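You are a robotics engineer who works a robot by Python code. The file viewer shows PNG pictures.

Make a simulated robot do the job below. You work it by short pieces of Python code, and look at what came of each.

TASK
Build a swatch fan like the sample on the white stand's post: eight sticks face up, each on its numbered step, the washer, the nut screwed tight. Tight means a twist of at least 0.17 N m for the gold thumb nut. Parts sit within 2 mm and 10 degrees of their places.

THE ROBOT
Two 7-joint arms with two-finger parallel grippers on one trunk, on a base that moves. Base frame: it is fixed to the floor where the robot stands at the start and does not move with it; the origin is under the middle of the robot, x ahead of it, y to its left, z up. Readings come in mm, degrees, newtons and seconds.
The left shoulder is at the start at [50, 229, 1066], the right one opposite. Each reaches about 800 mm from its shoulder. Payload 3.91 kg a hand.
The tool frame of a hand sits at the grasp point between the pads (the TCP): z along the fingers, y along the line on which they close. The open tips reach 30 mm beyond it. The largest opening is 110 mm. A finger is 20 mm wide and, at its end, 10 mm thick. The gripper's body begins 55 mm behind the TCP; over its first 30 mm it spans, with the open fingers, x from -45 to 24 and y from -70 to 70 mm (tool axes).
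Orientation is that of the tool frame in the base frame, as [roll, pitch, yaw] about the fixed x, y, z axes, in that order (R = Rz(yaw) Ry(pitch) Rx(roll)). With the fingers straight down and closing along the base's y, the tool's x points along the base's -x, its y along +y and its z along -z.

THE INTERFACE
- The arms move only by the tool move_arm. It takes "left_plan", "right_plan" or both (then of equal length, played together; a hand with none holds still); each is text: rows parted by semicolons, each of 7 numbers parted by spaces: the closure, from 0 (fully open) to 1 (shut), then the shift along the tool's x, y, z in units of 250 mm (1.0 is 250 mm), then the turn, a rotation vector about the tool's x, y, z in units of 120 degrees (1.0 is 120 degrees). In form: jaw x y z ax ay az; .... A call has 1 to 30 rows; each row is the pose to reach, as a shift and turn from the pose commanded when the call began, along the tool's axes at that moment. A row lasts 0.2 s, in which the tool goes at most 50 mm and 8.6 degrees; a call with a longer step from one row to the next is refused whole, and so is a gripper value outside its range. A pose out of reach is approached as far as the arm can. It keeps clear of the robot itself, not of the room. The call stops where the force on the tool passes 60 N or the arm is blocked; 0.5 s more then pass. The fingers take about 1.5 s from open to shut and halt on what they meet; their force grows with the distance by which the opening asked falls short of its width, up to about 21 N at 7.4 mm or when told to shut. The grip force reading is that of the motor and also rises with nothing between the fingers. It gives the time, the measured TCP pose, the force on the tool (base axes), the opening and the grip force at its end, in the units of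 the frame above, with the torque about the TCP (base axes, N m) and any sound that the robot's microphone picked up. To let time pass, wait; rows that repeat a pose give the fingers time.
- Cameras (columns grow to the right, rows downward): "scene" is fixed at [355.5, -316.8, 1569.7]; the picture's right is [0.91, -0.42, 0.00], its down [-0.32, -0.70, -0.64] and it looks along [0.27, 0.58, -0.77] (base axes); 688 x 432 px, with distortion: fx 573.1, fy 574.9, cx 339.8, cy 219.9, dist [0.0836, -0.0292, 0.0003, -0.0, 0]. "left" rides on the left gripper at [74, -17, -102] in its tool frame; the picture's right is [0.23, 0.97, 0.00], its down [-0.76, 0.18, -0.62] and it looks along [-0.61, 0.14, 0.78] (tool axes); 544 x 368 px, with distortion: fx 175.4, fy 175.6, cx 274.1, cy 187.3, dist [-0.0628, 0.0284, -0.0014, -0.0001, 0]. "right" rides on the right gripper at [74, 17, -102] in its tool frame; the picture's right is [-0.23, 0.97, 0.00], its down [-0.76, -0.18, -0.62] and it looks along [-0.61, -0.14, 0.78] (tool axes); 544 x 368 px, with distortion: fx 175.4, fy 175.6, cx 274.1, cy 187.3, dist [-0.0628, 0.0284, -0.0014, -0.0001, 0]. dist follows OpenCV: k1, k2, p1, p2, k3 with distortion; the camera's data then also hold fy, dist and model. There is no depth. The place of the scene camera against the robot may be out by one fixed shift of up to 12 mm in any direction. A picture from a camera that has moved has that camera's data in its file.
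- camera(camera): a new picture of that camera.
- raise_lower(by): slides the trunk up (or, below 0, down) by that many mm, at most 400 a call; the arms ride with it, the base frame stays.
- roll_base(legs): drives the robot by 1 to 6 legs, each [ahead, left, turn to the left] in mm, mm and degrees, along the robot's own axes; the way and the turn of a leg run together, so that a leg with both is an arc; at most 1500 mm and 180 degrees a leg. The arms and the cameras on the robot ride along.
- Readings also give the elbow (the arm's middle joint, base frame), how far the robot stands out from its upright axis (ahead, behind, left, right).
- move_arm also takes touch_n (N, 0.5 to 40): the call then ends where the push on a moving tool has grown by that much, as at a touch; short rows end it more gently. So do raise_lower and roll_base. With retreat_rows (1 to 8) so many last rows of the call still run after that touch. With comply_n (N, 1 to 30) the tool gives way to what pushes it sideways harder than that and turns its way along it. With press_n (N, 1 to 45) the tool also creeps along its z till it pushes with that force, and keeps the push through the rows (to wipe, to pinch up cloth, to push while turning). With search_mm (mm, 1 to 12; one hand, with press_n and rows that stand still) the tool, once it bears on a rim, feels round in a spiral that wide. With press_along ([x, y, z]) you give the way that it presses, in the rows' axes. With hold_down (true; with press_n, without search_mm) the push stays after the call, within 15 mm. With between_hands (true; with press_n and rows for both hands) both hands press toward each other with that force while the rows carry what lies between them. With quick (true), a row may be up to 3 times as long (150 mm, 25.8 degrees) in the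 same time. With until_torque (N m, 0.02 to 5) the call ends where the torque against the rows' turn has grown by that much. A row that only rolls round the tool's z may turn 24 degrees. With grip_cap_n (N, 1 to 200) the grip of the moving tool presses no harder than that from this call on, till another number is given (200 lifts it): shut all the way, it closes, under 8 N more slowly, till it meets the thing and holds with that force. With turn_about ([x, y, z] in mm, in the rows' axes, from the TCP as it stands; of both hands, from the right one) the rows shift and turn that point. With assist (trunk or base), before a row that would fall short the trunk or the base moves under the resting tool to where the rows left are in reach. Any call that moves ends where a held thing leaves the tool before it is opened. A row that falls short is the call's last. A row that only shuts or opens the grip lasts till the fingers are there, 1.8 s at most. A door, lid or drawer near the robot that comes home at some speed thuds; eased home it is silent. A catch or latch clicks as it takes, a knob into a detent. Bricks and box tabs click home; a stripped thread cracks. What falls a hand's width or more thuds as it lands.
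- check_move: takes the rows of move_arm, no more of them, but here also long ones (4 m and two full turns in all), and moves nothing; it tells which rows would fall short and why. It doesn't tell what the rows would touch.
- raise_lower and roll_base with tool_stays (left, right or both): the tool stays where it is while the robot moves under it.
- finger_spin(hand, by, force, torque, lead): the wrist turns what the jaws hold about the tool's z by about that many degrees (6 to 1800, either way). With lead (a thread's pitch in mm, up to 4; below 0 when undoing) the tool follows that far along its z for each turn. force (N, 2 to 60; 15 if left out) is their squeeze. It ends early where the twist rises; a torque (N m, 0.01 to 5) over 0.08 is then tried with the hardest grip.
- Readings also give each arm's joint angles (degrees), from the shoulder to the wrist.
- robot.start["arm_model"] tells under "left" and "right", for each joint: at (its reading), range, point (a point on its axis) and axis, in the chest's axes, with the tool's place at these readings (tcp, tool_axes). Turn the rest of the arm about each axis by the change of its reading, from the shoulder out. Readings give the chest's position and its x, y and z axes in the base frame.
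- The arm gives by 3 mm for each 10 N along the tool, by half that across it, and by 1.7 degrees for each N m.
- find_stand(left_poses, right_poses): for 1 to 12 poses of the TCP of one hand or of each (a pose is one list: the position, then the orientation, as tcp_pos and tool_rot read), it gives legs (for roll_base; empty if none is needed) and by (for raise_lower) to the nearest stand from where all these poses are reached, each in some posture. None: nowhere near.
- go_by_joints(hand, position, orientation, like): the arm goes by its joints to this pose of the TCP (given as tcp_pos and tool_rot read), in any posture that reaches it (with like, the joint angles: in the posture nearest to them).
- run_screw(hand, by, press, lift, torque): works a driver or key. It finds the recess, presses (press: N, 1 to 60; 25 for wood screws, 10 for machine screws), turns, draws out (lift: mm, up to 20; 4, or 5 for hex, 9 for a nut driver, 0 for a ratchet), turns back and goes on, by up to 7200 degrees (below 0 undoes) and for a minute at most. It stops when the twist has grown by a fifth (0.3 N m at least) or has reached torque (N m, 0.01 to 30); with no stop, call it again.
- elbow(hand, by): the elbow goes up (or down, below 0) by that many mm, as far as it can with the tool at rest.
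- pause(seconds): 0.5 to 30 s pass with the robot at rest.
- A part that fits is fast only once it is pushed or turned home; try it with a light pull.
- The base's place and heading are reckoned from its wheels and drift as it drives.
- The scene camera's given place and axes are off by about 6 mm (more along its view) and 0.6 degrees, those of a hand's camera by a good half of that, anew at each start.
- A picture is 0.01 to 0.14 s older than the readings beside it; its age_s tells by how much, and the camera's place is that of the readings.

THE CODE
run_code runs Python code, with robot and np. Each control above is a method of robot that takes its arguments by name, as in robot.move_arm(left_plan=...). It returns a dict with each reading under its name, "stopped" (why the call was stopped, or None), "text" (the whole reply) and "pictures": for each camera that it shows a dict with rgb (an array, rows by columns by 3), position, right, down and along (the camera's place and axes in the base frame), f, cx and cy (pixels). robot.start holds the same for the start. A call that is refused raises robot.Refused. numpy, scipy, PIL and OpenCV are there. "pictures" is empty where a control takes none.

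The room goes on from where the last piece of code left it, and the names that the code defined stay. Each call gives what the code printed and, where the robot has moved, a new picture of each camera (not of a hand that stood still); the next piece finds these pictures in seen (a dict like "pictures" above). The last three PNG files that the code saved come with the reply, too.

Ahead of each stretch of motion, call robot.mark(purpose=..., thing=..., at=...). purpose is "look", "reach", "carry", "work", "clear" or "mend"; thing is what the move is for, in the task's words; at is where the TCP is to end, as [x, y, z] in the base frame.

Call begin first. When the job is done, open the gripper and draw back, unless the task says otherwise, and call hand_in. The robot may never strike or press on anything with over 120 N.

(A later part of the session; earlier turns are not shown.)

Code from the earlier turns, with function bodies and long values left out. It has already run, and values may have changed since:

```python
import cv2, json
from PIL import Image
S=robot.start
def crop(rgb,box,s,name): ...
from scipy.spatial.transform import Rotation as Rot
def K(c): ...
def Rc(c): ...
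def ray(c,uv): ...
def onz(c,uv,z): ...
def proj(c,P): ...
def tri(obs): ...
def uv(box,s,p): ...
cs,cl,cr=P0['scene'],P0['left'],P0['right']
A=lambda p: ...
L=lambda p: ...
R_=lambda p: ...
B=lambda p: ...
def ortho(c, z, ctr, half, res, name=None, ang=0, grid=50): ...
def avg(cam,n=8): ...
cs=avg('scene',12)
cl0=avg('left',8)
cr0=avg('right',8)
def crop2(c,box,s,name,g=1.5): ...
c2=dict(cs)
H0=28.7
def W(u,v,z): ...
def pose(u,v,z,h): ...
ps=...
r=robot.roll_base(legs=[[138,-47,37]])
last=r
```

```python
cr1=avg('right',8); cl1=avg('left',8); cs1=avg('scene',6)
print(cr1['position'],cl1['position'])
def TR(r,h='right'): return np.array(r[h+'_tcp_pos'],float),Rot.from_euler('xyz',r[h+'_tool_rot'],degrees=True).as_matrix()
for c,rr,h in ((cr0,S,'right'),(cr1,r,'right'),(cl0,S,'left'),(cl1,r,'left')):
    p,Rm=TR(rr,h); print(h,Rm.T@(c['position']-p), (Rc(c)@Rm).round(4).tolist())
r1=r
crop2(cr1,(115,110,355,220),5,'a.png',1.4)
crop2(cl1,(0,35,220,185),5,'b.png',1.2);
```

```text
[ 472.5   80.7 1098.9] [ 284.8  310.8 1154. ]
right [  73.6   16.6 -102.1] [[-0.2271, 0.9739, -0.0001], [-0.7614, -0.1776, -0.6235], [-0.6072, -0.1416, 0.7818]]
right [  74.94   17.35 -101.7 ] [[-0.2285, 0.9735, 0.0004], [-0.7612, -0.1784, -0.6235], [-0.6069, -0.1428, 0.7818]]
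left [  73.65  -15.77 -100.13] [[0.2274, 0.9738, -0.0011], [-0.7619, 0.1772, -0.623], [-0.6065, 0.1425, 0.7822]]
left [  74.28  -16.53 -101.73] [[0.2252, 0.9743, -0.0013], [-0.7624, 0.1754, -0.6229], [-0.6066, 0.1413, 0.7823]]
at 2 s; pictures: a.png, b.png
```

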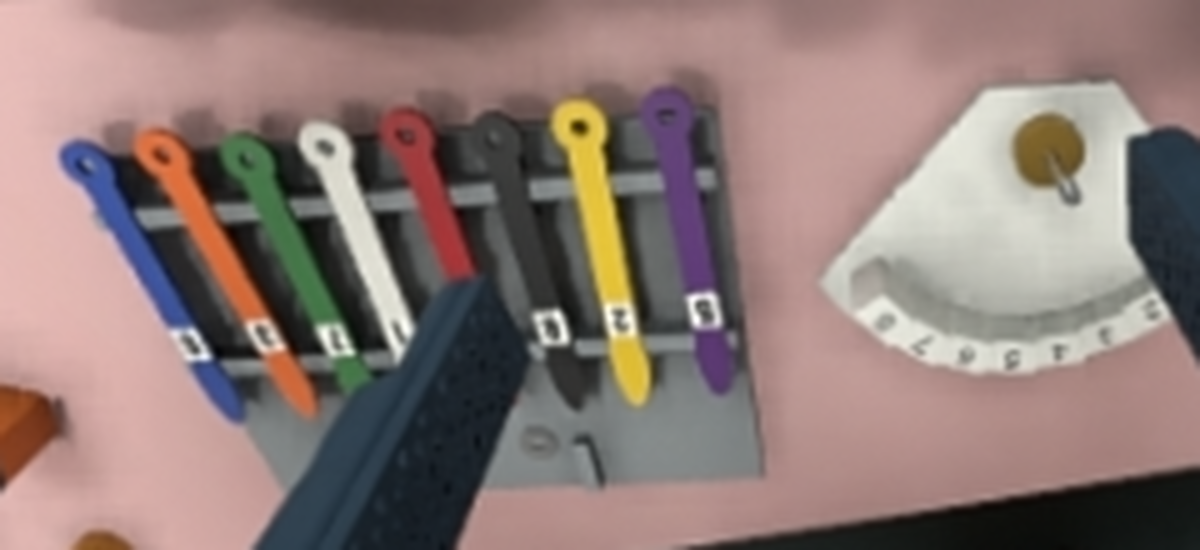

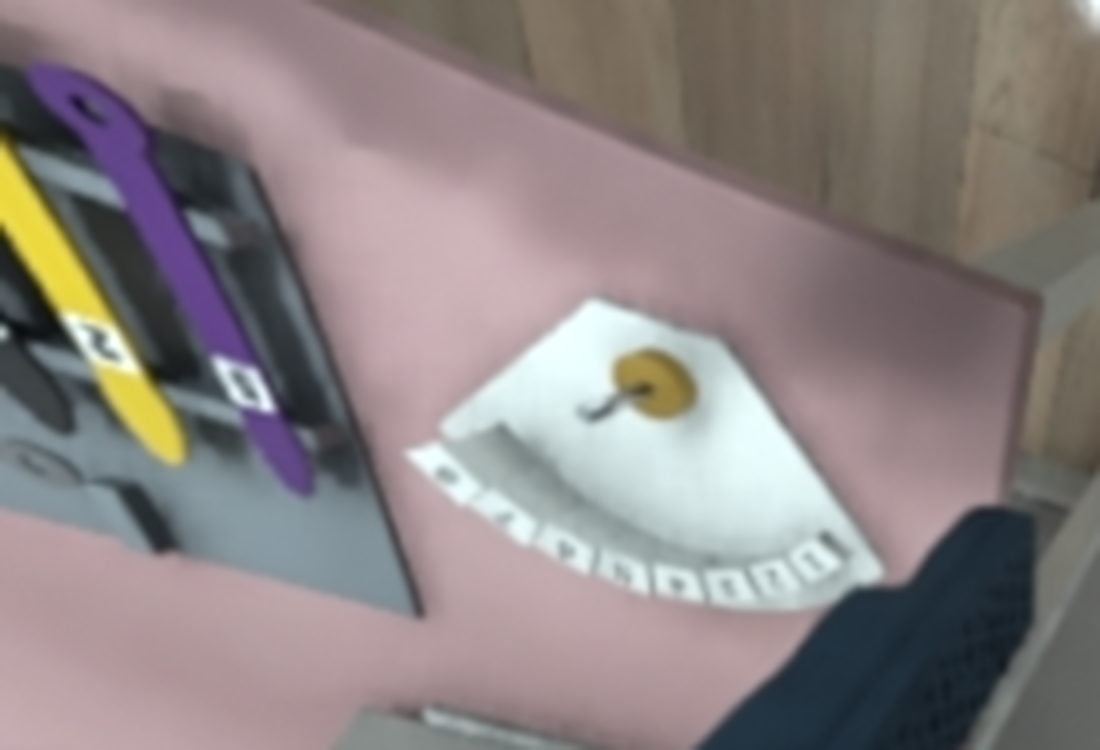

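```python
R1=lambda p:(cr1,uv((115,110),5,p)); L1=lambda p:(cl1,uv((0,35),5,p))
def T(p): a=np.radians(H0); p=np.array(p,float); return np.array([p[0]*np.cos(a)+p[1]*np.sin(a),-p[0]*np.sin(a)+p[1]*np.cos(a),p[2]])
for n,o in dict(ph=[R1((667,115)),L1((88,106))],pn=[R1((704,311)),L1((243,384))],yn=[R1((621,320)),L1((98,342))],pb=[R1((1051,156)),L1((645,388))],pt=[R1((1073,198)),L1((585,413))],c3=[R1((820,284)),L1((440,428))],c2=[R1((985,87)),L1((592,298))],tc=[R1((763,476)),L1((420,615))],wa=[R1((539,440)),L1((38,463))]).items():
    p,e=tri(o); print(n,p,T(p),e)
print(T(onz(*R1((326,148)),820)))
def Rh(h): return Rot.from_euler('xyz',[180,0,180+h],degrees=True).as_matrix()   # fingers down, heading h (base)
AM=S['arm_model']
def fk(q,h='right'):
    m=AM[h]; Tm=np.eye(4)
    for a,p,d in zip(m['axis'],m['point'],np.array(q)-m['at']):
        a=np.array(a)/np.linalg.norm(a);Rm=Rot.from_rotvec(a*np.radians(d)).as_matrix();X=np.eye(4);X[:3,:3]=Rm;X[:3,3]=p-Rm@p;Tm=Tm@X
    return Tm[:3,:3]@m['tcp']+Tm[:3,3], Tm[:3,:3]@np.array(m['tool_axes']).T
cmd={'right':[np.array([542.2,112.5,997.3]),Rh(37.7),110.],'left':[np.array([333.5,369.5,1052.6]),Rh(37.8),110.]}
def rows_text(poses,h='right'):
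    p0,R0,_=cmd[h]; out=[]
    for p,Rm,g in poses:
        d=R0.T@(np.array(p)-p0)/250; w=Rot.from_matrix(R0.T@Rm).as_rotvec(degrees=True)/120
        out.append(' '.join('%.6f'%x for x in [np.clip(1-g/110,0,1),*d,*w]))
    return '; '.join(out)
from scipy.spatial.transform import Slerp
from scipy.ndimage import gaussian_filter1d
def path(wps,h='right',v=36,w=7,blend=8,nmin=2):
    # wps: list of (pos,R,gap); rounded corners, eased ends
    pts=[tuple(cmd[h])]+list(wps); R0=pts[0][1]
    X=np.array([[*p,*(Rot.from_matrix(R0.T@Rm).as_rotvec(degrees=True)*v/w),g] for p,Rm,g in pts])
    seg=np.maximum(np.maximum(np.linalg.norm(np.diff(X[:,:3],axis=0),axis=1),np.linalg.norm(np.diff(X[:,3:6],axis=0),axis=1)),1e-3)
    s=np.r_[0,np.cumsum(seg)]; N=800; ss=np.linspace(0,s[-1],N)
    Y=np.stack([np.interp(ss,s,X[:,k]) for k in range(7)],1)
    if len(wps)>1 and blend:
        Z=np.r_[2*Y[0]-Y[:0:-1],Y,2*Y[-1]-Y[-2::-1]]; Y=gaussian_filter1d(Z,blend/(ss[1]),axis=0)[N-1:2*N-1]
    n=nmin
    while True:
        k=np.arange(n); wt=np.minimum(1,np.minimum((k+.8)/2.8,(n-k-.4)/3))
        if s[-1]/wt.sum()<=v: break
        n+=1
    st=np.cumsum(wt)/wt.sum()*s[-1]
    Z=np.stack([np.interp(st,ss,Y[:,k]) for k in range(7)],1); Z[-1]=X[-1]
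    return [(z[:3],R0@Rot.from_rotvec(z[3:6]*w/v,degrees=True).as_matrix(),z[6]) for z in Z]
LOG=[]
def head(Rm): return np.degrees(np.arctan2(-Rm[1,0],-Rm[0,0]))
def run(poses,h='right',**kw):
    global last
    r=robot.move_arm(**{h+'_plan':rows_text(poses,h)},**kw); last=r
    p,Rm=TR(r,h)
    if r['stopped'] is None: cmd[h]=[np.array(poses[-1][0],float),poses[-1][1],poses[-1][2]]
    else: cmd[h]=[p,Rm,poses[-1][2]]; print('STOPPED',r['stopped'])
    LOG.append((h,[np.copy(x) for x in cmd[h]],{k:v for k,v in r.items() if k!='pictures'}))
    print('t',r['t'],'T',T(p),'err',T(p-cmd[h][0]),'roterr',Rot.from_matrix(cmd[h][1].T@Rm).as_rotvec(degrees=True),'h %.1f'%(head(Rm)-H0),'F',r[h+'_wrist_force'],'gap',r[h+'_finger_gap'],r[h+'_grip_force'],'q',r[h+'_joint angles'],'trunk',r['trunk travel left (down, up)'])
    ex={k:v for k,v in r.items() if k not in S and k!='pictures'}
    if ex: print(ex)
    return r
h1=onz(*R1((326,148)),820); tgt=W(*(T(h1)+[46,-1,70]))
ps=path([(tgt,Rh(H0-1.3),22)]); print(len(ps),tgt)
print(robot.check_move(right_plan=rows_text(ps))['text'])
```

```text
ph [584.49  86.21 829.49] [ 554.08 -205.06  829.49] [np.float64(0.16), np.float64(0.16)]
pn [650.61 123.97 829.05] [ 630.22 -203.7   829.05] [np.float64(1.06), np.float64(1.06)]
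yn [665.75  97.15 831.24] [ 630.62 -234.49  831.24] [np.float64(1.2), np.float64(1.2)]
pb [548.09 208.78 821.96] [581.01 -80.07 821.96] [np.float64(0.68), np.float64(0.68)]
pt [548.29 208.66 852.59] [581.14 -80.27 852.59] [np.float64(0.55), np.float64(0.55)]
c3 [631.14 162.46 813.72] [ 631.62 -160.59  813.72] [np.float64(1.36), np.float64(1.36)]
c2 [539.91 179.87 810.86] [ 559.95 -101.5   810.86] [np.float64(0.57), np.float64(0.57)]
tc [736.43 183.54 811.05] [ 734.09 -192.66  811.05] [np.float64(1.59), np.float64(1.59)]
wa [752.07  84.73 818.32] [ 700.36 -286.84  818.32] [np.float64(2.86), np.float64(2.86)]
[ 559.55 -324.43  820.  ]
9 [687.44   5.35 890.  ]
every row is in reach
at 2 s; pictures: scene
```

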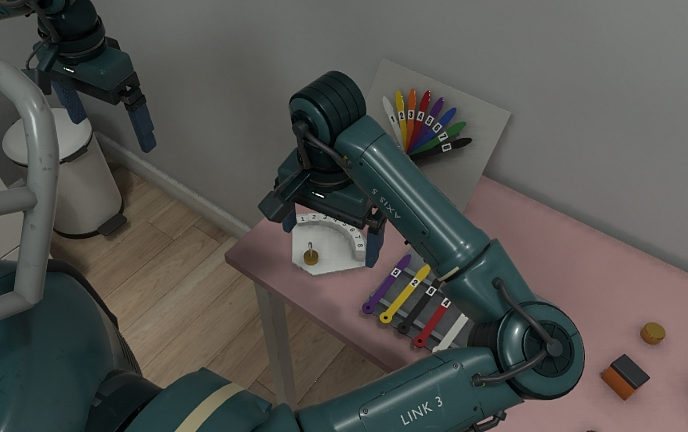

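```python
tgt=W(602,-323,890)
robot.mark(purpose='reach',thing='stick 1',at=W(602,-323,852).tolist())
r2=run(path([(tgt,Rh(H0-1.0),21)]))
cr2=avg('right',8); cs2=avg('scene',6); cl2=avg('left',4)
print(T(cr2['position']))
crop2(cr2,(0,0,544,260),2.5,'a.png',1.4);
```

```text
t 4.4 T [ 603.41 -324.89  890.2 ] err [ 1.41 -1.89  0.2 ] roterr [-0.1  0.2 -0.1] h -0.9 F [0.0, -0.3, 0.3] gap 21.0 0.1 q [81.3, 66.3, -76.6, 106.8, -91.6, 96.4, -130.1] trunk [-286.0, 217.0]
{"right joints allow a turn about the tool's z of": [300.0, -40.0]}
[ 528.38 -305.35  991.2 ]
at 4 s; pictures: scene, right, a.png
```

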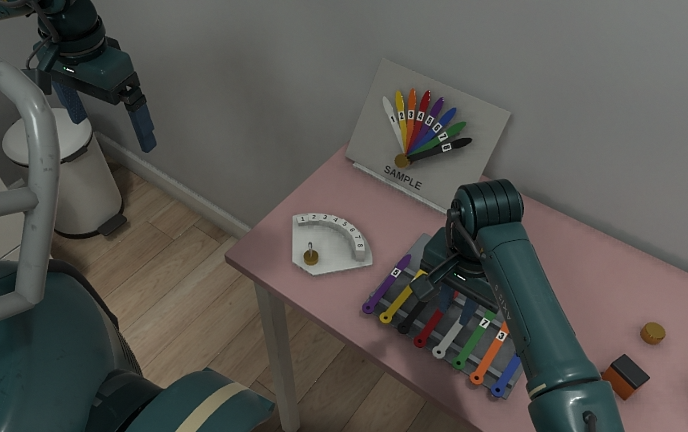

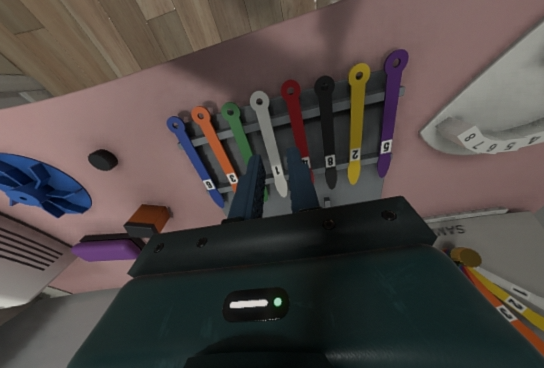

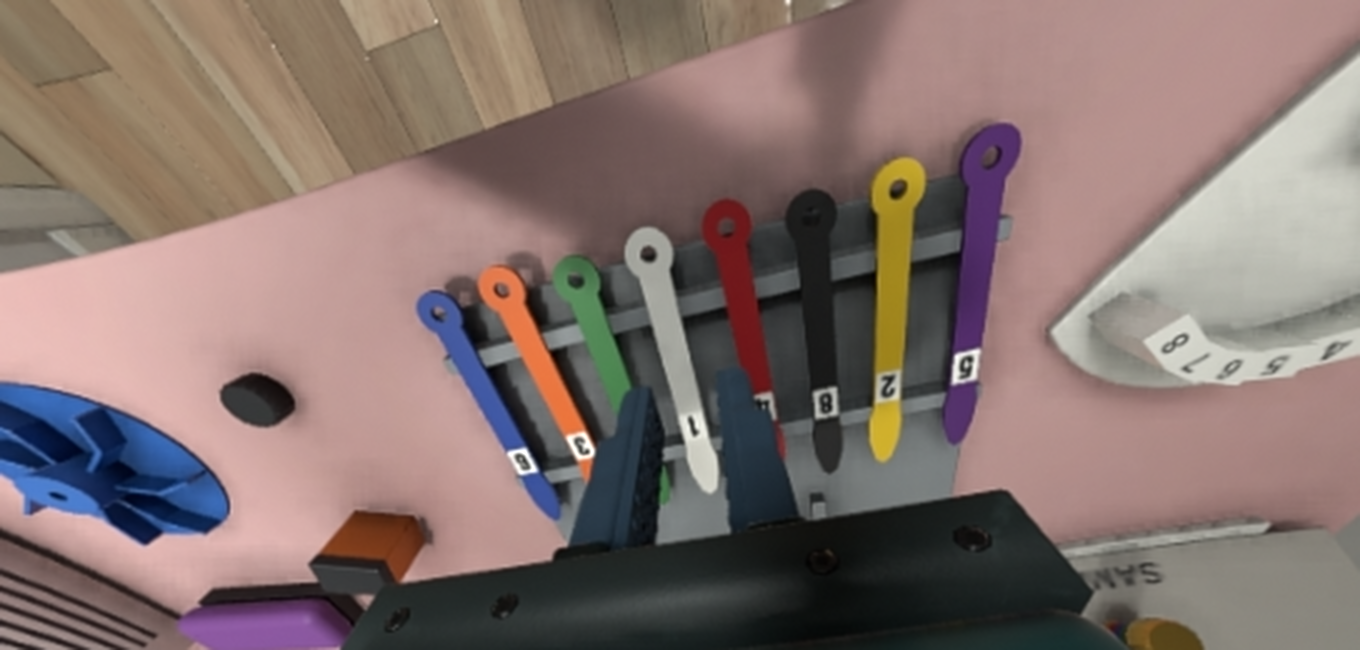

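```python
def gam(c,box,s,g=.6,k=1.3):
    x0,y0,x1,y1=box
    im=cv2.resize(np.ascontiguousarray(c['flt'][y0:y1,x0:x1]),None,fx=s,fy=s,interpolation=cv2.INTER_CUBIC)
    return (np.clip(im*k/255,0,1)**g*255).astype(np.uint8)
def save(im,n): Image.fromarray(im).save(n)
save(np.hstack([gam(cr0,(185,155,230,205),13),gam(cr0,(330,128,375,178),13)]),'a.png')
save(gam(cr2,(230,138,320,200),13),'b.png')
CT=dict(cr0); CT.update(position=np.array([74,17,-102.]),right=np.array([-0.2275,0.9738,0]),down=np.array([-0.7613,-0.1779,-0.6235]),along=np.array([-0.6071,-0.1419,0.7818]))
for g in (110,21):
    for sy in(-1,1): print(g,sy,proj(CT,[[10,sy*g/2,30],[-10,sy*g/2,30],[10,sy*(g/2+10),30]]).tolist())
save(np.hstack([gam(cs,(160,190,220,275),9),gam(cs1,(105,75,165,160),9)]),'c.png')
```

```text
110 -1 [[210.65162065354707, 163.51289467501877], [220.00361792619944, 181.38940076103296], [200.39239464314244, 165.78768426368268]]
110 1 [[339.4727021542014, 136.04628424572854], [339.61416337266314, 157.90837147704684], [352.3580198245679, 133.39841775322057]]
21 -1 [[259.45330276975074, 152.85537956745452], [265.59995408030727, 172.35431587589608], [248.0470576807683, 155.31897126734287]]
21 1 [[284.17274089635924, 147.5776253270964], [288.542771633672, 167.8483705780688], [296.2804321013047, 145.02264570489257]]
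at 4 s; pictures: a.png, b.png, c.png
```

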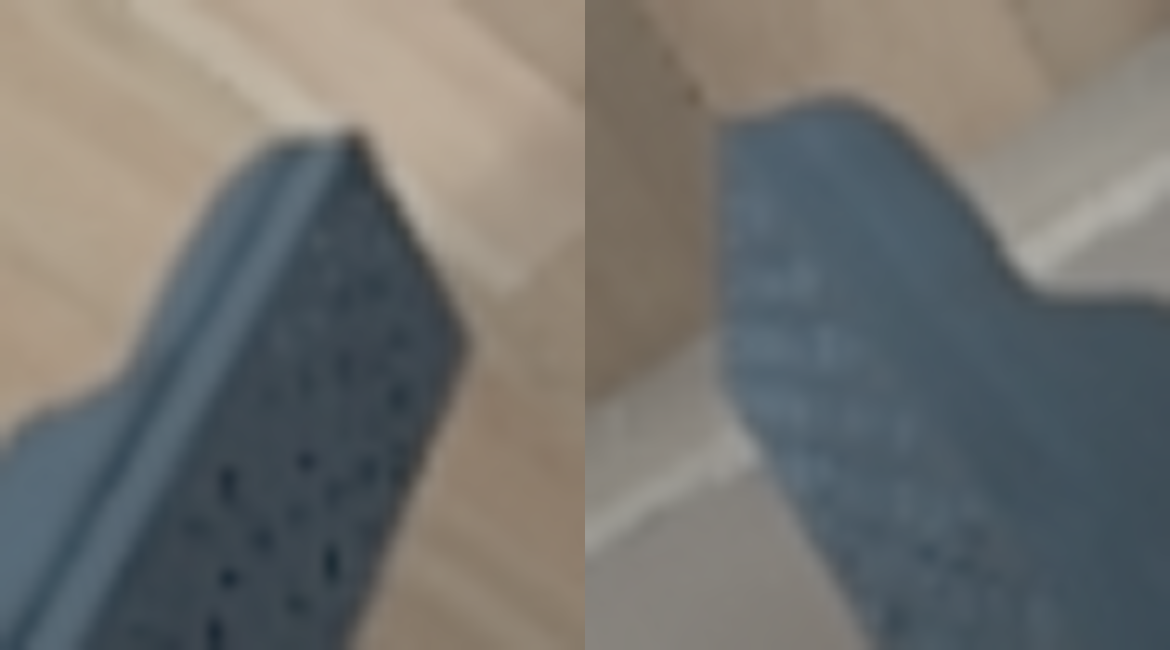

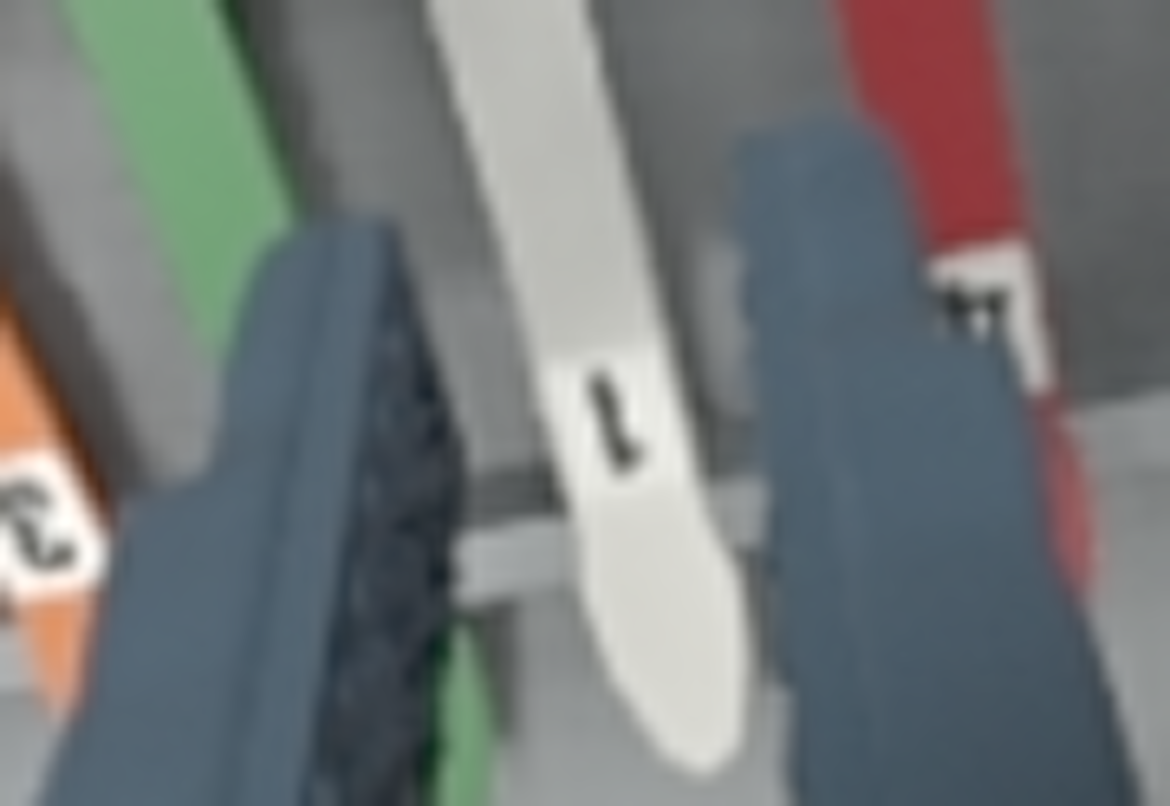

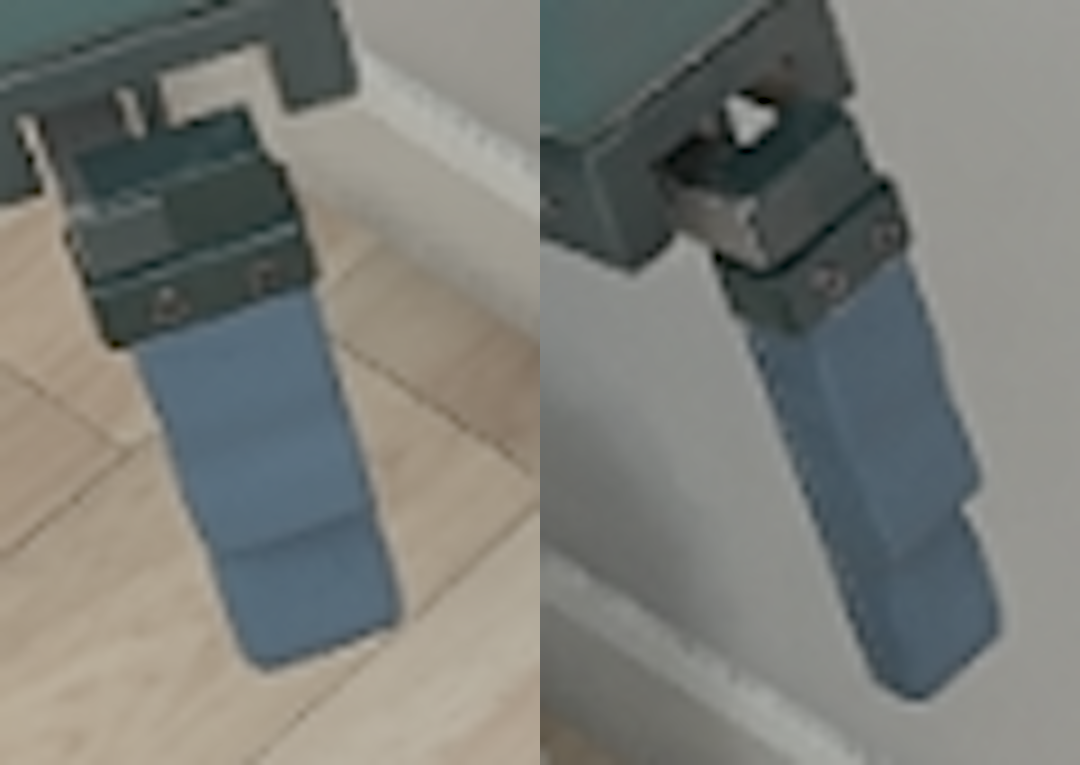

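```python
CP=np.array([74,17,-102.]); CR=Rc(CT)
def camat(c,p,Rm):
    d=dict(c); d['position']=np.array(p)+Rm@CP; M=CR@Rm.T; d['right'],d['down'],d['along']=M; return d
V1=camat(cr1,[542.2,112.5,997.3],Rh(37.7)); V2=camat(cr2,cmd['right'][0],cmd['right'][1])
f1=fk(r1['right_joint angles']); f2=fk(r2['right_joint angles']); Rb=Rot.from_euler('z',37.7,degrees=True).as_matrix()
print('fk delta',T(Rb@(f2[0]-f1[0])),'cmd delta',T(cmd['right'][0]-[542.2,112.5,997.3]), Rot.from_matrix(cmd['right'][1].T@Rb@f2[1]).as_rotvec(degrees=True))
a1=lambda p:(V1,uv((115,110),5,p)); a2=lambda p:(V2,uv((0,0),2.5,p))
for n,(p,q) in dict(h5=((667,115),(991,155)),h2=((579,126),(898,187)),h4=((406,133),(727,227)),h1=((326,148),(649,253)),h7=((247,160),(576,280)),h3=((161,155),(502,289)),h6=((86,164),(438,313)),n5=((704,311),(966,366)),n2=((621,320),(888,386)),n8=((550,327),(825,403)),n3=((266,337),(581,445)),n6=((189,345),(522,462))).items():
    P,e=tri([a1(p),a2(q)]); print(n,T(P),e)
def br(c,k): d=dict(c); d['rgb']=np.clip(c['flt']*k,0,255).astype(np.uint8); return d
ortho(br(V1,1.4),823,W(620,-310,0),130,.25,'a.png',ang=H0,grid=20)
ortho(br(V2,1.4),823,W(620,-310,0),130,.25,'b.png',ang=H0,grid=20);
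```

```text
fk delta [  72.35 -162.6  -106.71] cmd delta [  72.39 -161.3  -107.3 ] [ 0.04  0.27 -0.11]
h5 [ 559.76 -207.68  816.5 ] [np.float64(0.23), np.float64(0.23)]
h2 [ 561.46 -237.7   816.59] [np.float64(0.06), np.float64(0.06)]
h4 [ 559.72 -297.56  815.55] [np.float64(0.37), np.float64(0.37)]
h1 [ 561.73 -327.17  816.2 ] [np.float64(0.26), np.float64(0.26)]
h7 [ 564.02 -357.52  815.43] [np.float64(0.18), np.float64(0.18)]
h3 [ 559.52 -386.89  816.04] [np.float64(0.12), np.float64(0.12)]
h6 [ 562.16 -419.78  811.61] [np.float64(0.21), np.float64(0.21)]
n5 [ 637.56 -205.86  817.41] [np.float64(0.03), np.float64(0.03)]
n2 [ 640.16 -238.97  816.2 ] [np.float64(0.07), np.float64(0.07)]
n8 [ 641.53 -267.52  816.58] [np.float64(0.43), np.float64(0.43)]
n3 [ 639.95 -387.54  811.84] [np.float64(0.25), np.float64(0.25)]
n6 [ 641.   -420.9   813.33] [np.float64(0.19), np.float64(0.19)]
at 4 s; pictures: a.png, b.png
```

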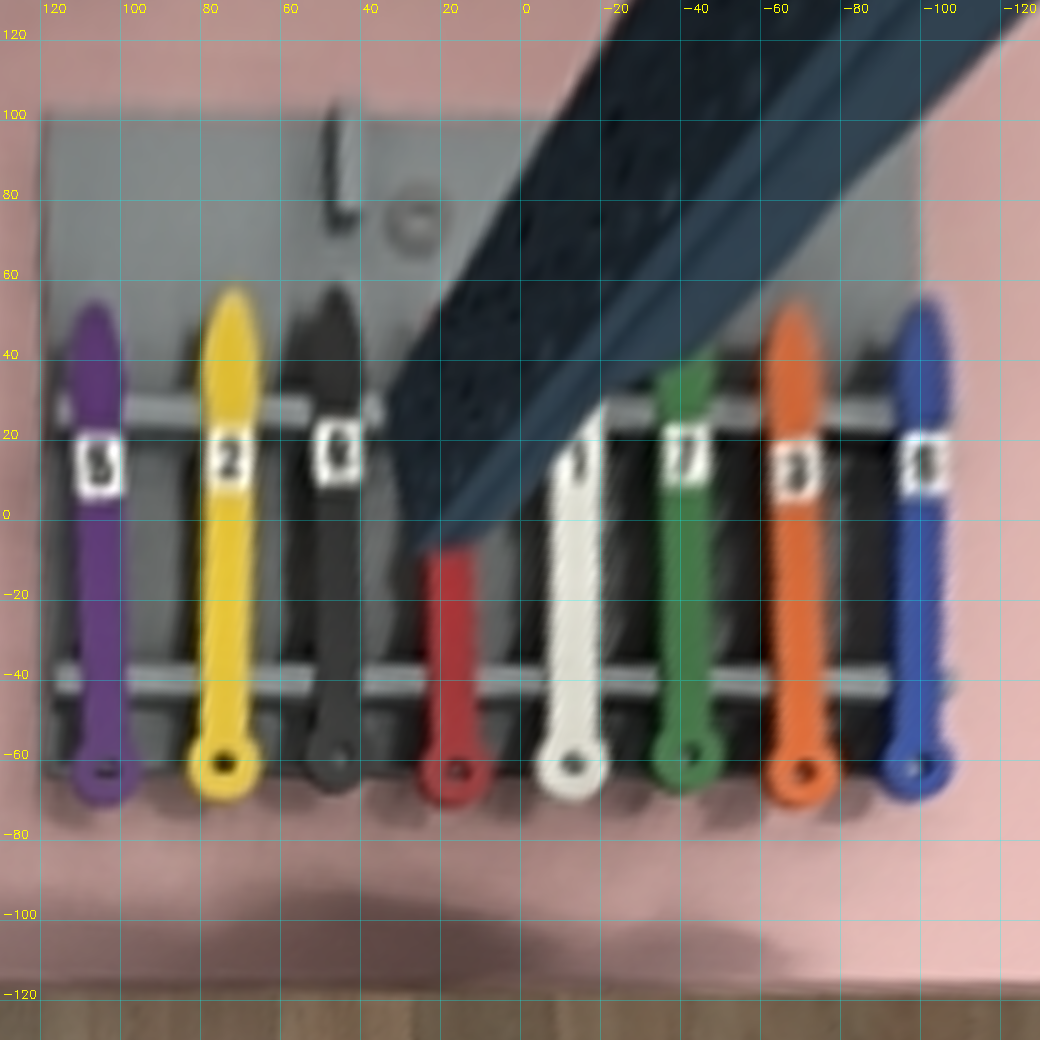

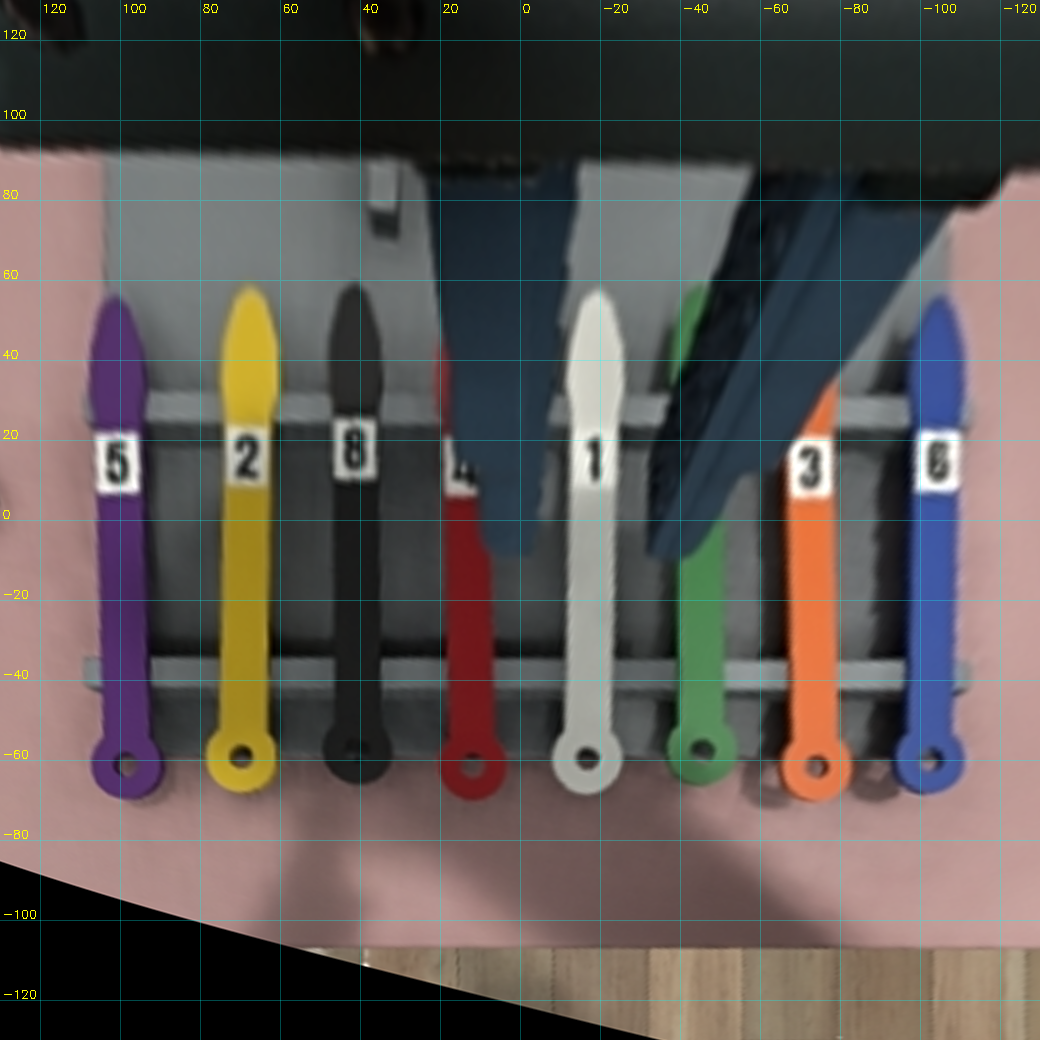

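```python
from scipy.ndimage import map_coordinates
from scipy.optimize import least_squares
RW=Rot.from_euler('z',H0,degrees=True).as_matrix()
def tcam(c): return dict(c=c,p=RW.T@c['position'],R=Rc(c)@RW)      # camera in table frame
def pj(V,P):
    c=V['c'];Q=(np.atleast_2d(P)-V['p'])@V['R'].T; x=Q[:,0]/Q[:,2];y=Q[:,1]/Q[:,2];k1,k2,p1,p2,k3=c['dist'];r2=x*x+y*y;g=1+k1*r2+k2*r2*r2
    return np.stack([c['f']*(x*g+2*p1*x*y+p2*(r2+2*x*x))+c['cx'],c['fy']*(y*g+p1*(r2+2*y*y)+2*p2*x*y)+c['cy']],1)
def pert(V,d): return dict(c=V['c'],p=V['p']+d[:3],R=V['R']@Rot.from_rotvec(d[3:6],degrees=True).as_matrix().T)
def bp(V,uvp,z):
    c=V['c'];q=cv2.undistortPointsIter(np.array([[uvp]],float),K(c),np.array(c['dist'],float),None,None,(3,100,1e-10))[0,0]
    d=V['R'].T@[q[0],q[1],1]; return V['p']+d*(z-V['p'][2])/d[2]
def edges(V,P,Tn,rng=2.,thr=6):
    a=pj(V,P);t=pj(V,P+.1*Tn)-a;t/=np.linalg.norm(t,axis=1)[:,None];n=np.stack([-t[:,1],t[:,0]],1)
    s=np.arange(-rng-.5,rng+.51,.1); xy=a[:,None]+s[None,:,None]*n[:,None]
    c=V['c']
    if 'spl' not in c:
        from scipy.ndimage import spline_filter
        c['spl']=[spline_filter(c['flt'][...,k]) for k in range(3)]
    pr=np.stack([map_coordinates(c['spl'][k],[xy[...,1],xy[...,0]],prefilter=False) for k in range(3)],-1)
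    g=np.linalg.norm(pr[:,10:]-pr[:,:-10],axis=-1); s2=s[5:-5]; i=g.argmax(1); gm=g.max(1)
    ok=(i>0)&(i<len(s2)-1)&(gm>thr)&(a[:,0]>3)&(a[:,1]>3)&(a[:,0]<c['flt'].shape[1]-4)&(a[:,1]<c['flt'].shape[0]-4)
    if 'mask' in c: ok&=c['mask'][np.clip(a[:,1].round().astype(int),0,c['mask'].shape[0]-1),np.clip(a[:,0].round().astype(int),0,c['mask'].shape[1]-1)]==0
    return a+s2[i][:,None]*n,n,ok*np.minimum(1,gm/30)
def stick_pts(x,y,th,z,sh,cp,parts='rsl',smax=68):
    t,Ro,w,l0,l1,rh=sh; P=[];N=[];side=[]
    if 'r' in parts:
        for a in np.radians(np.arange(55,306,10)): P.append([Ro*np.cos(a),Ro*np.sin(a)]);N.append([np.cos(a),np.sin(a)]);side.append(1)
    if 's' in parts:
        for l in np.arange(11,smax,3):
            for sg in(-1,1): P.append([l,sg*w]);N.append([0,sg]);side.append(1)
    if 'l' in parts:
        for q in(-4,-3,-1.5,0,1.5,3,4):
            P+=[[l0,q],[l1,q]];N+=[[-1,0],[1,0]];side+=[0,0]
    if 'h' in parts:
        for a in np.radians(np.arange(0,360,20)): P.append([rh*np.cos(a),rh*np.sin(a)]);N.append([-np.cos(a),-np.sin(a)]);side.append(1)
    a=np.radians(th);M=np.array([[np.cos(a),-np.sin(a)],[np.sin(a),np.cos(a)]]);P=np.array(P)@M.T+[x,y];N=np.array(N)@M.T
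    vis=((cp[:2]-P)*N).sum(1)>0
    return np.c_[P,z-t*vis*np.array(side)],np.c_[-N[:,1],N[:,0],0*N[:,0]]
def finger_mask(gap):
    m=np.zeros((368,544),np.uint8);Vt=dict(c=CT,p=CP,R=CR)
    for sy in(-1,1):
        for th,z1,wx in((10.5,31,10.5),(16.5,12,12)):
            pts=pj(Vt,np.array([[x,sy*(gap/2+y),z] for x in(-wx,wx) for y in(0,th) for z in(z1,-50)],float))
            cv2.fillConvexPoly(m,cv2.convexHull(pts.round().astype(np.int32)),1)
    cv2.fillPoly(m,[np.array([[150,231],[420,190],[543,290],[543,367],[60,367]])],1)
    return cv2.dilate(m,np.ones((5,5),np.uint8))
V1['mask']=finger_mask(110);V2['mask']=finger_mask(21)
order=[5,2,8,4,1,7,3,6]
Vs=[tcam(V1),tcam(V2),tcam(cs)]
x=np.r_[[559.7,561.6,563.8,559.7,561.6,563.7,559,561.4],[.8,-1,.3,1.2,-1,0,1.3,-1],-207.6,816.3,[2,9,6,70,86,2.9],np.zeros(18),np.zeros(8)]
x[36:39]=T([0,0,0])+[561.6,-327.6,816.3]-bp(Vs[2],uv((350,220),5,(444,660)),828)
def model(x,k):
    V=pert(Vs[k],x[24+6*k:30+6*k]); o=[stick_pts(x[i],x[16]-30*i+x[42+i],x[8+i],x[17],x[18:24],V['p'],'rslh' if k==1 else 'rsl') for i in range(8)]
    return V,np.vstack([a for a,b in o]),np.vstack([b for a,b in o])
for rng in(2.5,2,1.5,1.2):
    E=[edges(*model(x,k),rng=rng) for k in range(3)]
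    def res(x):
        o=[]
        for k in range(3):
            V,P,_=model(x,k);e,n,w=E[k];o.append(((pj(V,P)-e)*n).sum(1)*w)
        return np.r_[np.concatenate(o),x[30:33]*30,x[35]*100,x[42:50]*1]
    sol=least_squares(res,x,loss='soft_l1',f_scale=.2);x=sol.x;print(np.median(np.abs(sol.fun[sol.fun!=0])))
print('u',x[:8],'th',x[8:16],'v0,z',x[16:18],'shape',x[18:24],'dv',x[42:]);print(x[24:42].reshape(3,6));XB=x.copy()
```

```text
0.1470635001642625
0.13739990524132623
0.11982804026645262
0.11679793618654799
u [559.91 561.94 563.8  559.73 561.65 563.72 559.69 561.66] th [ 1.28 -1.22  0.44  1.33 -1.13  0.23  1.52 -1.17] v0,z [-209.35  815.69] shape [ 0.22  9.06  6.01 70.44 85.83  3.04] dv [-0.03  0.12 -0.12 -0.01  0.07  0.01 -0.1   0.05]
[[  0.76   2.76  -1.62  -0.78   0.05  -0.21]
 [ -0.     0.     0.    -0.5    0.09  -0.  ]
 [ 12.56   1.95 -16.2    0.18  -0.52   0.44]]
at 4 s; pictures: none, as the robot has not moved
```

```python
Rt2=RW.T@cmd['right'][1]
CR=pert(tcam(V2),np.array([0,0,0,-.55,.08,0]))['R']@Rt2
obs=np.array([(211.85,164.15),(220.7,180.9),(339.8,136.8),(339.9,157.4),uv((230,138),13,(392,215)),uv((230,138),13,(468,455)),uv((230,138),13,(730,140))])
def fres(z):
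    w=z[3];P=np.array([[w,-55,30],[-w,-55,30],[w,55,30],[-w,55,30],[w,-10.5,30],[-w,-10.5,30],[w,10.5,30]])
    return (pj(dict(c=CT,p=z[:3],R=CR),P)-obs).ravel()
s_=least_squares(fres,[74,17,-102,9.5]);print(s_.x,s_.fun);CP=s_.x[:3]
def hv(c,p=None,Rm=None):
    if p is None: p,Rm=cmd['right'][:2]
    return dict(c=c,p=RW.T@(p+Rm@CP),R=CR@Rm.T@RW)
off=hv(V2)['p']-tcam(V2)['p'];print(off)
ST={n:np.array([XB[i]+off[0],XB[16]-30*i+off[1]-.15,XB[8+i]]) for i,n in enumerate(order)}; ZS=XB[17]+off[2]; print(ST,ZS)
SH=XB[18:24].copy()
def overlay(V,Ps,box,s,name,k=1.3,g=.8):
    im=gam(V['c'],box,s,g,k).copy()
    for P,col in zip(Ps,[(255,0,255),(0,255,0),(0,255,255),(255,255,0)]*9):
        for q in pj(V,P): cv2.circle(im,(int(round((q[0]-box[0]+.5)*s-.5)),int(round((q[1]-box[1]+.5)*s-.5))),1,col,-1)
    if name: save(im,name)
    return im
V,P,_=model(XB,1);overlay(V,[P],(240,40,420,130),7,'a.png');
save(gam(cr2,(400,20,544,170),7,.9,1.2),'b.png')
```

```text
[  74.31   17.96 -102.19    9.47] [-0.11 -0.22 -0.21 -0.11  0.18  0.48  0.18  0.54  0.49 -0.45  0.4  -0.52
 -0.91  0.2 ]
[-0.3   0.96  0.19]
{5: array([ 559.61, -208.54,    1.28]), 2: array([ 561.64, -238.54,   -1.22]), 8: array([ 563.5 , -268.54,    0.44]), 4: array([ 559.43, -298.54,    1.33]), 1: array([ 561.35, -328.54,   -1.13]), 7: array([ 563.43, -358.54,    0.23]), 3: array([ 559.39, -388.54,    1.52]), 6: array([ 561.37, -418.54,   -1.17])} 815.8804846542148
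at 4 s; pictures: a.png, b.png
```

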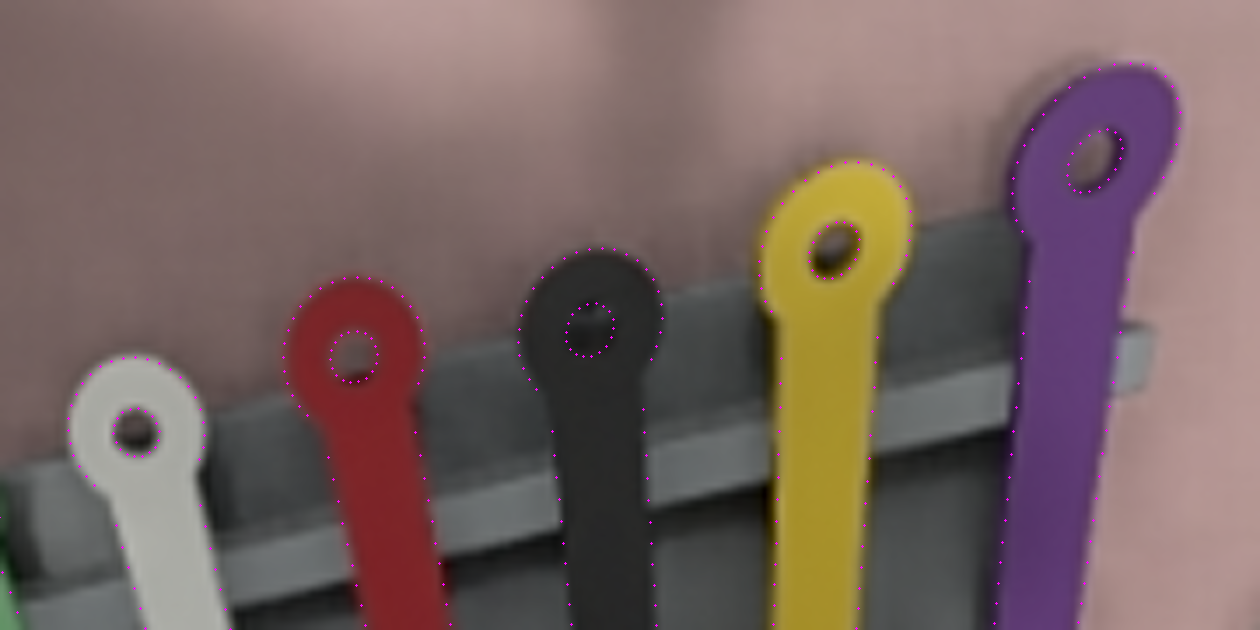

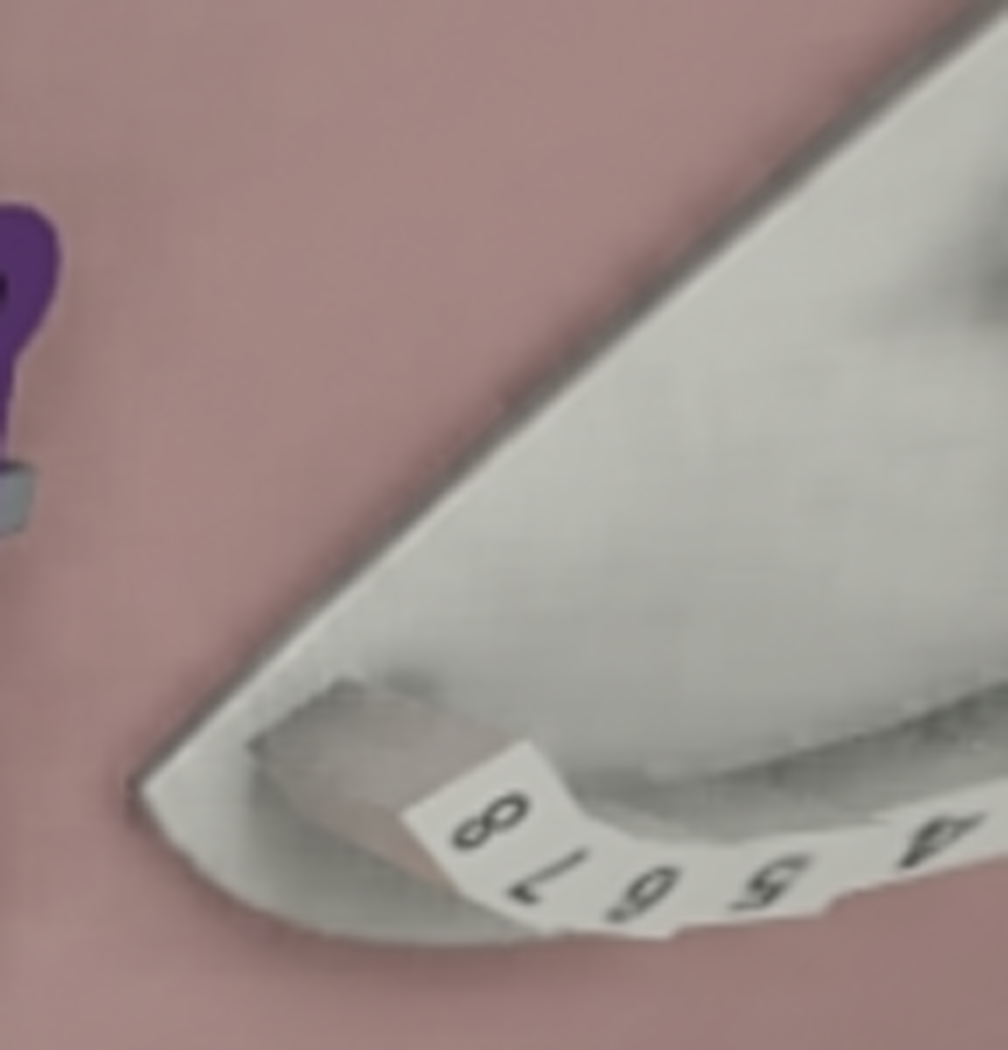

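```python
G1,G2,GS=[pert(model(XB,k)[0],np.r_[off+[0,-.15,0],0,0,0]) for k in range(3)]
def tri2(obs):
    A_=np.zeros((3,3));b=np.zeros(3);rs=[]
    for V,q in obs:
        o=V['p'];d=bp(V,q,800)-o;d/=np.linalg.norm(d);M=np.eye(3)-np.outer(d,d);A_+=M;b+=M@o;rs.append((o,M))
    p=np.linalg.solve(A_,b); return p,np.array([np.linalg.norm(M@(p-o)) for o,M in rs])
gs=lambda p:(GS,uv((275,195),9,p));g1=lambda p:(G1,uv((115,110),5,p));g2=lambda p:(G2,uv((400,20),7,p));gw=lambda p:(GS,uv((440,245),11,p))
pb=tri2([gs((324,550)),g1((1051,156))])[0]
for n,o in dict(pb=[gs((324,550)),g1((1051,156))],pt=[gs((316,430)),g1((1073,198))],c3=[gs((876,622)),g1((820,284)),g2((138,790))],d8=[gs((767,454)),g1((884,322)),g2((489,822))],d7=[gs((748,380)),g1((920,345)),g2((548,876))],d6=[gs((696,315)),g1((965,355)),g2((643,895))],d5=[gs((628,262)),g1((1012,358)),g2((772,884))],d4=[gs((546,223)),g1((1060,352)),g2((940,840))],d3=[gs((451,200)),g1((1106,336))],wa=[gw((318,316)),g1((539,440))],tc=[(GS,(424,232.6)),g1((763,476))]).items():
    p,e=tri2(o);d=p-pb;print(n,p,e,'r %.1f ang %.1f'%(np.hypot(*d[:2]),np.degrees(np.arctan2(d[1],d[0]))))
for k,p in enumerate([(250,216),(352,198),(451,200),(546,223),(628,262),(696,315),(748,380),(767,454)]):
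    d=bp(*gs(p),pb[2]+2.6*k)-pb;print(k+1,'r %.1f ang %.1f'%(np.hypot(*d[:2]),np.degrees(np.arctan2(d[1],d[0]))))
```

```text
pb [584.22 -79.21 813.05] [0.24 0.24] r 0.0 ang 0.0
pt [581.01 -81.35 852.21] [0.25 0.25] r 3.9 ang -146.3
c3 [ 638.55 -162.01  800.02] [0.23 0.17 0.21] r 99.0 ang -56.7
d8 [ 636.16 -138.56  832.93] [0.45 0.27 0.2 ] r 78.9 ang -48.8
d7 [ 648.74 -125.23  831.02] [0.39 0.23 0.18] r 79.3 ang -35.5
d6 [ 657.69 -107.47  827.42] [0.5  0.59 0.36] r 78.7 ang -21.0
d5 [662.39 -88.69 824.53] [0.46 0.52 0.44] r 78.7 ang -6.9
d4 [662.62 -69.51 821.73] [0.43 0.4  0.29] r 79.0 ang 7.1
d3 [652.45 -54.6  826.94] [0.41 0.41] r 72.5 ang 19.8
wa [ 712.99 -295.33  802.34] [1.14 1.14] r 251.6 ang -59.2
tc [ 743.73 -195.23  799.8 ] [0.68 0.68] r 197.2 ang -36.0
1 r 79.4 ang 49.1
2 r 79.9 ang 35.2
3 r 80.1 ang 21.6
4 r 79.7 ang 7.6
5 r 79.4 ang -6.1
6 r 79.4 ang -19.9
7 r 80.0 ang -33.9
8 r 78.8 ang -47.5
at 4 s; pictures: none, as the robot has not moved
```

```python
RG=48.; ZG=841.6
def dirv(h): return np.array([np.cos(np.radians(h)),np.sin(np.radians(h))])
def PT(xy,z,h,g): return (W(xy[0],xy[1],z),Rh(H0+h),g)
def gxy(n): return ST[n][:2]+RG*dirv(ST[n][2])
def grip(g,n=1,h='right',**kw): return run([(cmd[h][0],cmd[h][1],g)]*n,h,**kw)
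n=1
robot.mark(purpose='reach',thing='stick 1',at=W(*gxy(n),ZG).tolist())
run(path([PT(gxy(n),862,ST[n][2],21),PT(gxy(n),ZG,ST[n][2],21)],v=16,blend=5))
cr3=avg('right',6);cr3['mask']=finger_mask(21);G3=hv(cr3)
def loc_tray(V,ns,prior=.3):
    d=np.zeros(6)
    def m(d):
        Vp=pert(V,d);o=[stick_pts(*ST[k],ZS,SH,Vp['p'],'rsl') for k in ns];return Vp,np.vstack([a for a,b in o]),np.vstack([b for a,b in o])
    for rng in(3,2,1.5,1.2):
        e,nn,w=edges(*m(d),rng=rng)
        s_=least_squares(lambda d:np.r_[((pj(*m(d)[:2])-e)*nn).sum(1)*w,d[3:]*prior],d,loss='soft_l1',f_scale=.2);d=s_.x
    return d,np.median(np.abs(s_.fun[s_.fun!=0]))
def tip_err(V,d):
    tip=T(cmd['right'][0])-[0,0,30]; return d[:3]+Rot.from_rotvec(d[3:],degrees=True).apply(tip-V['p'])-(tip-V['p'])
d,e=loc_tray(G3,order);print(d,e,'tip err',tip_err(G3,d))
save(gam(cr3,(150,40,450,220),4,.9,1.3),'a.png')
```

```text
t 5.9 T [ 608.13 -329.18  842.9 ] err [-1.21  0.31  1.3 ] roterr [ 0.    0.2  -0.23] h -0.9 F [0.6, -0.1, 0.2] gap 21.0 0.0 q [76.1, 65.8, -78.8, 104.6, -95.7, 90.2, -131.9] trunk [-286.0, 217.0]
{"right joints allow a turn about the tool's z of": [300.0, -40.0]}
[ 0.48  1.23  0.37 -0.01 -0.07  0.14] 0.11890113440941225 tip err [0.69 1.39 0.46]
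at 6 s; pictures: scene, right, a.png
```

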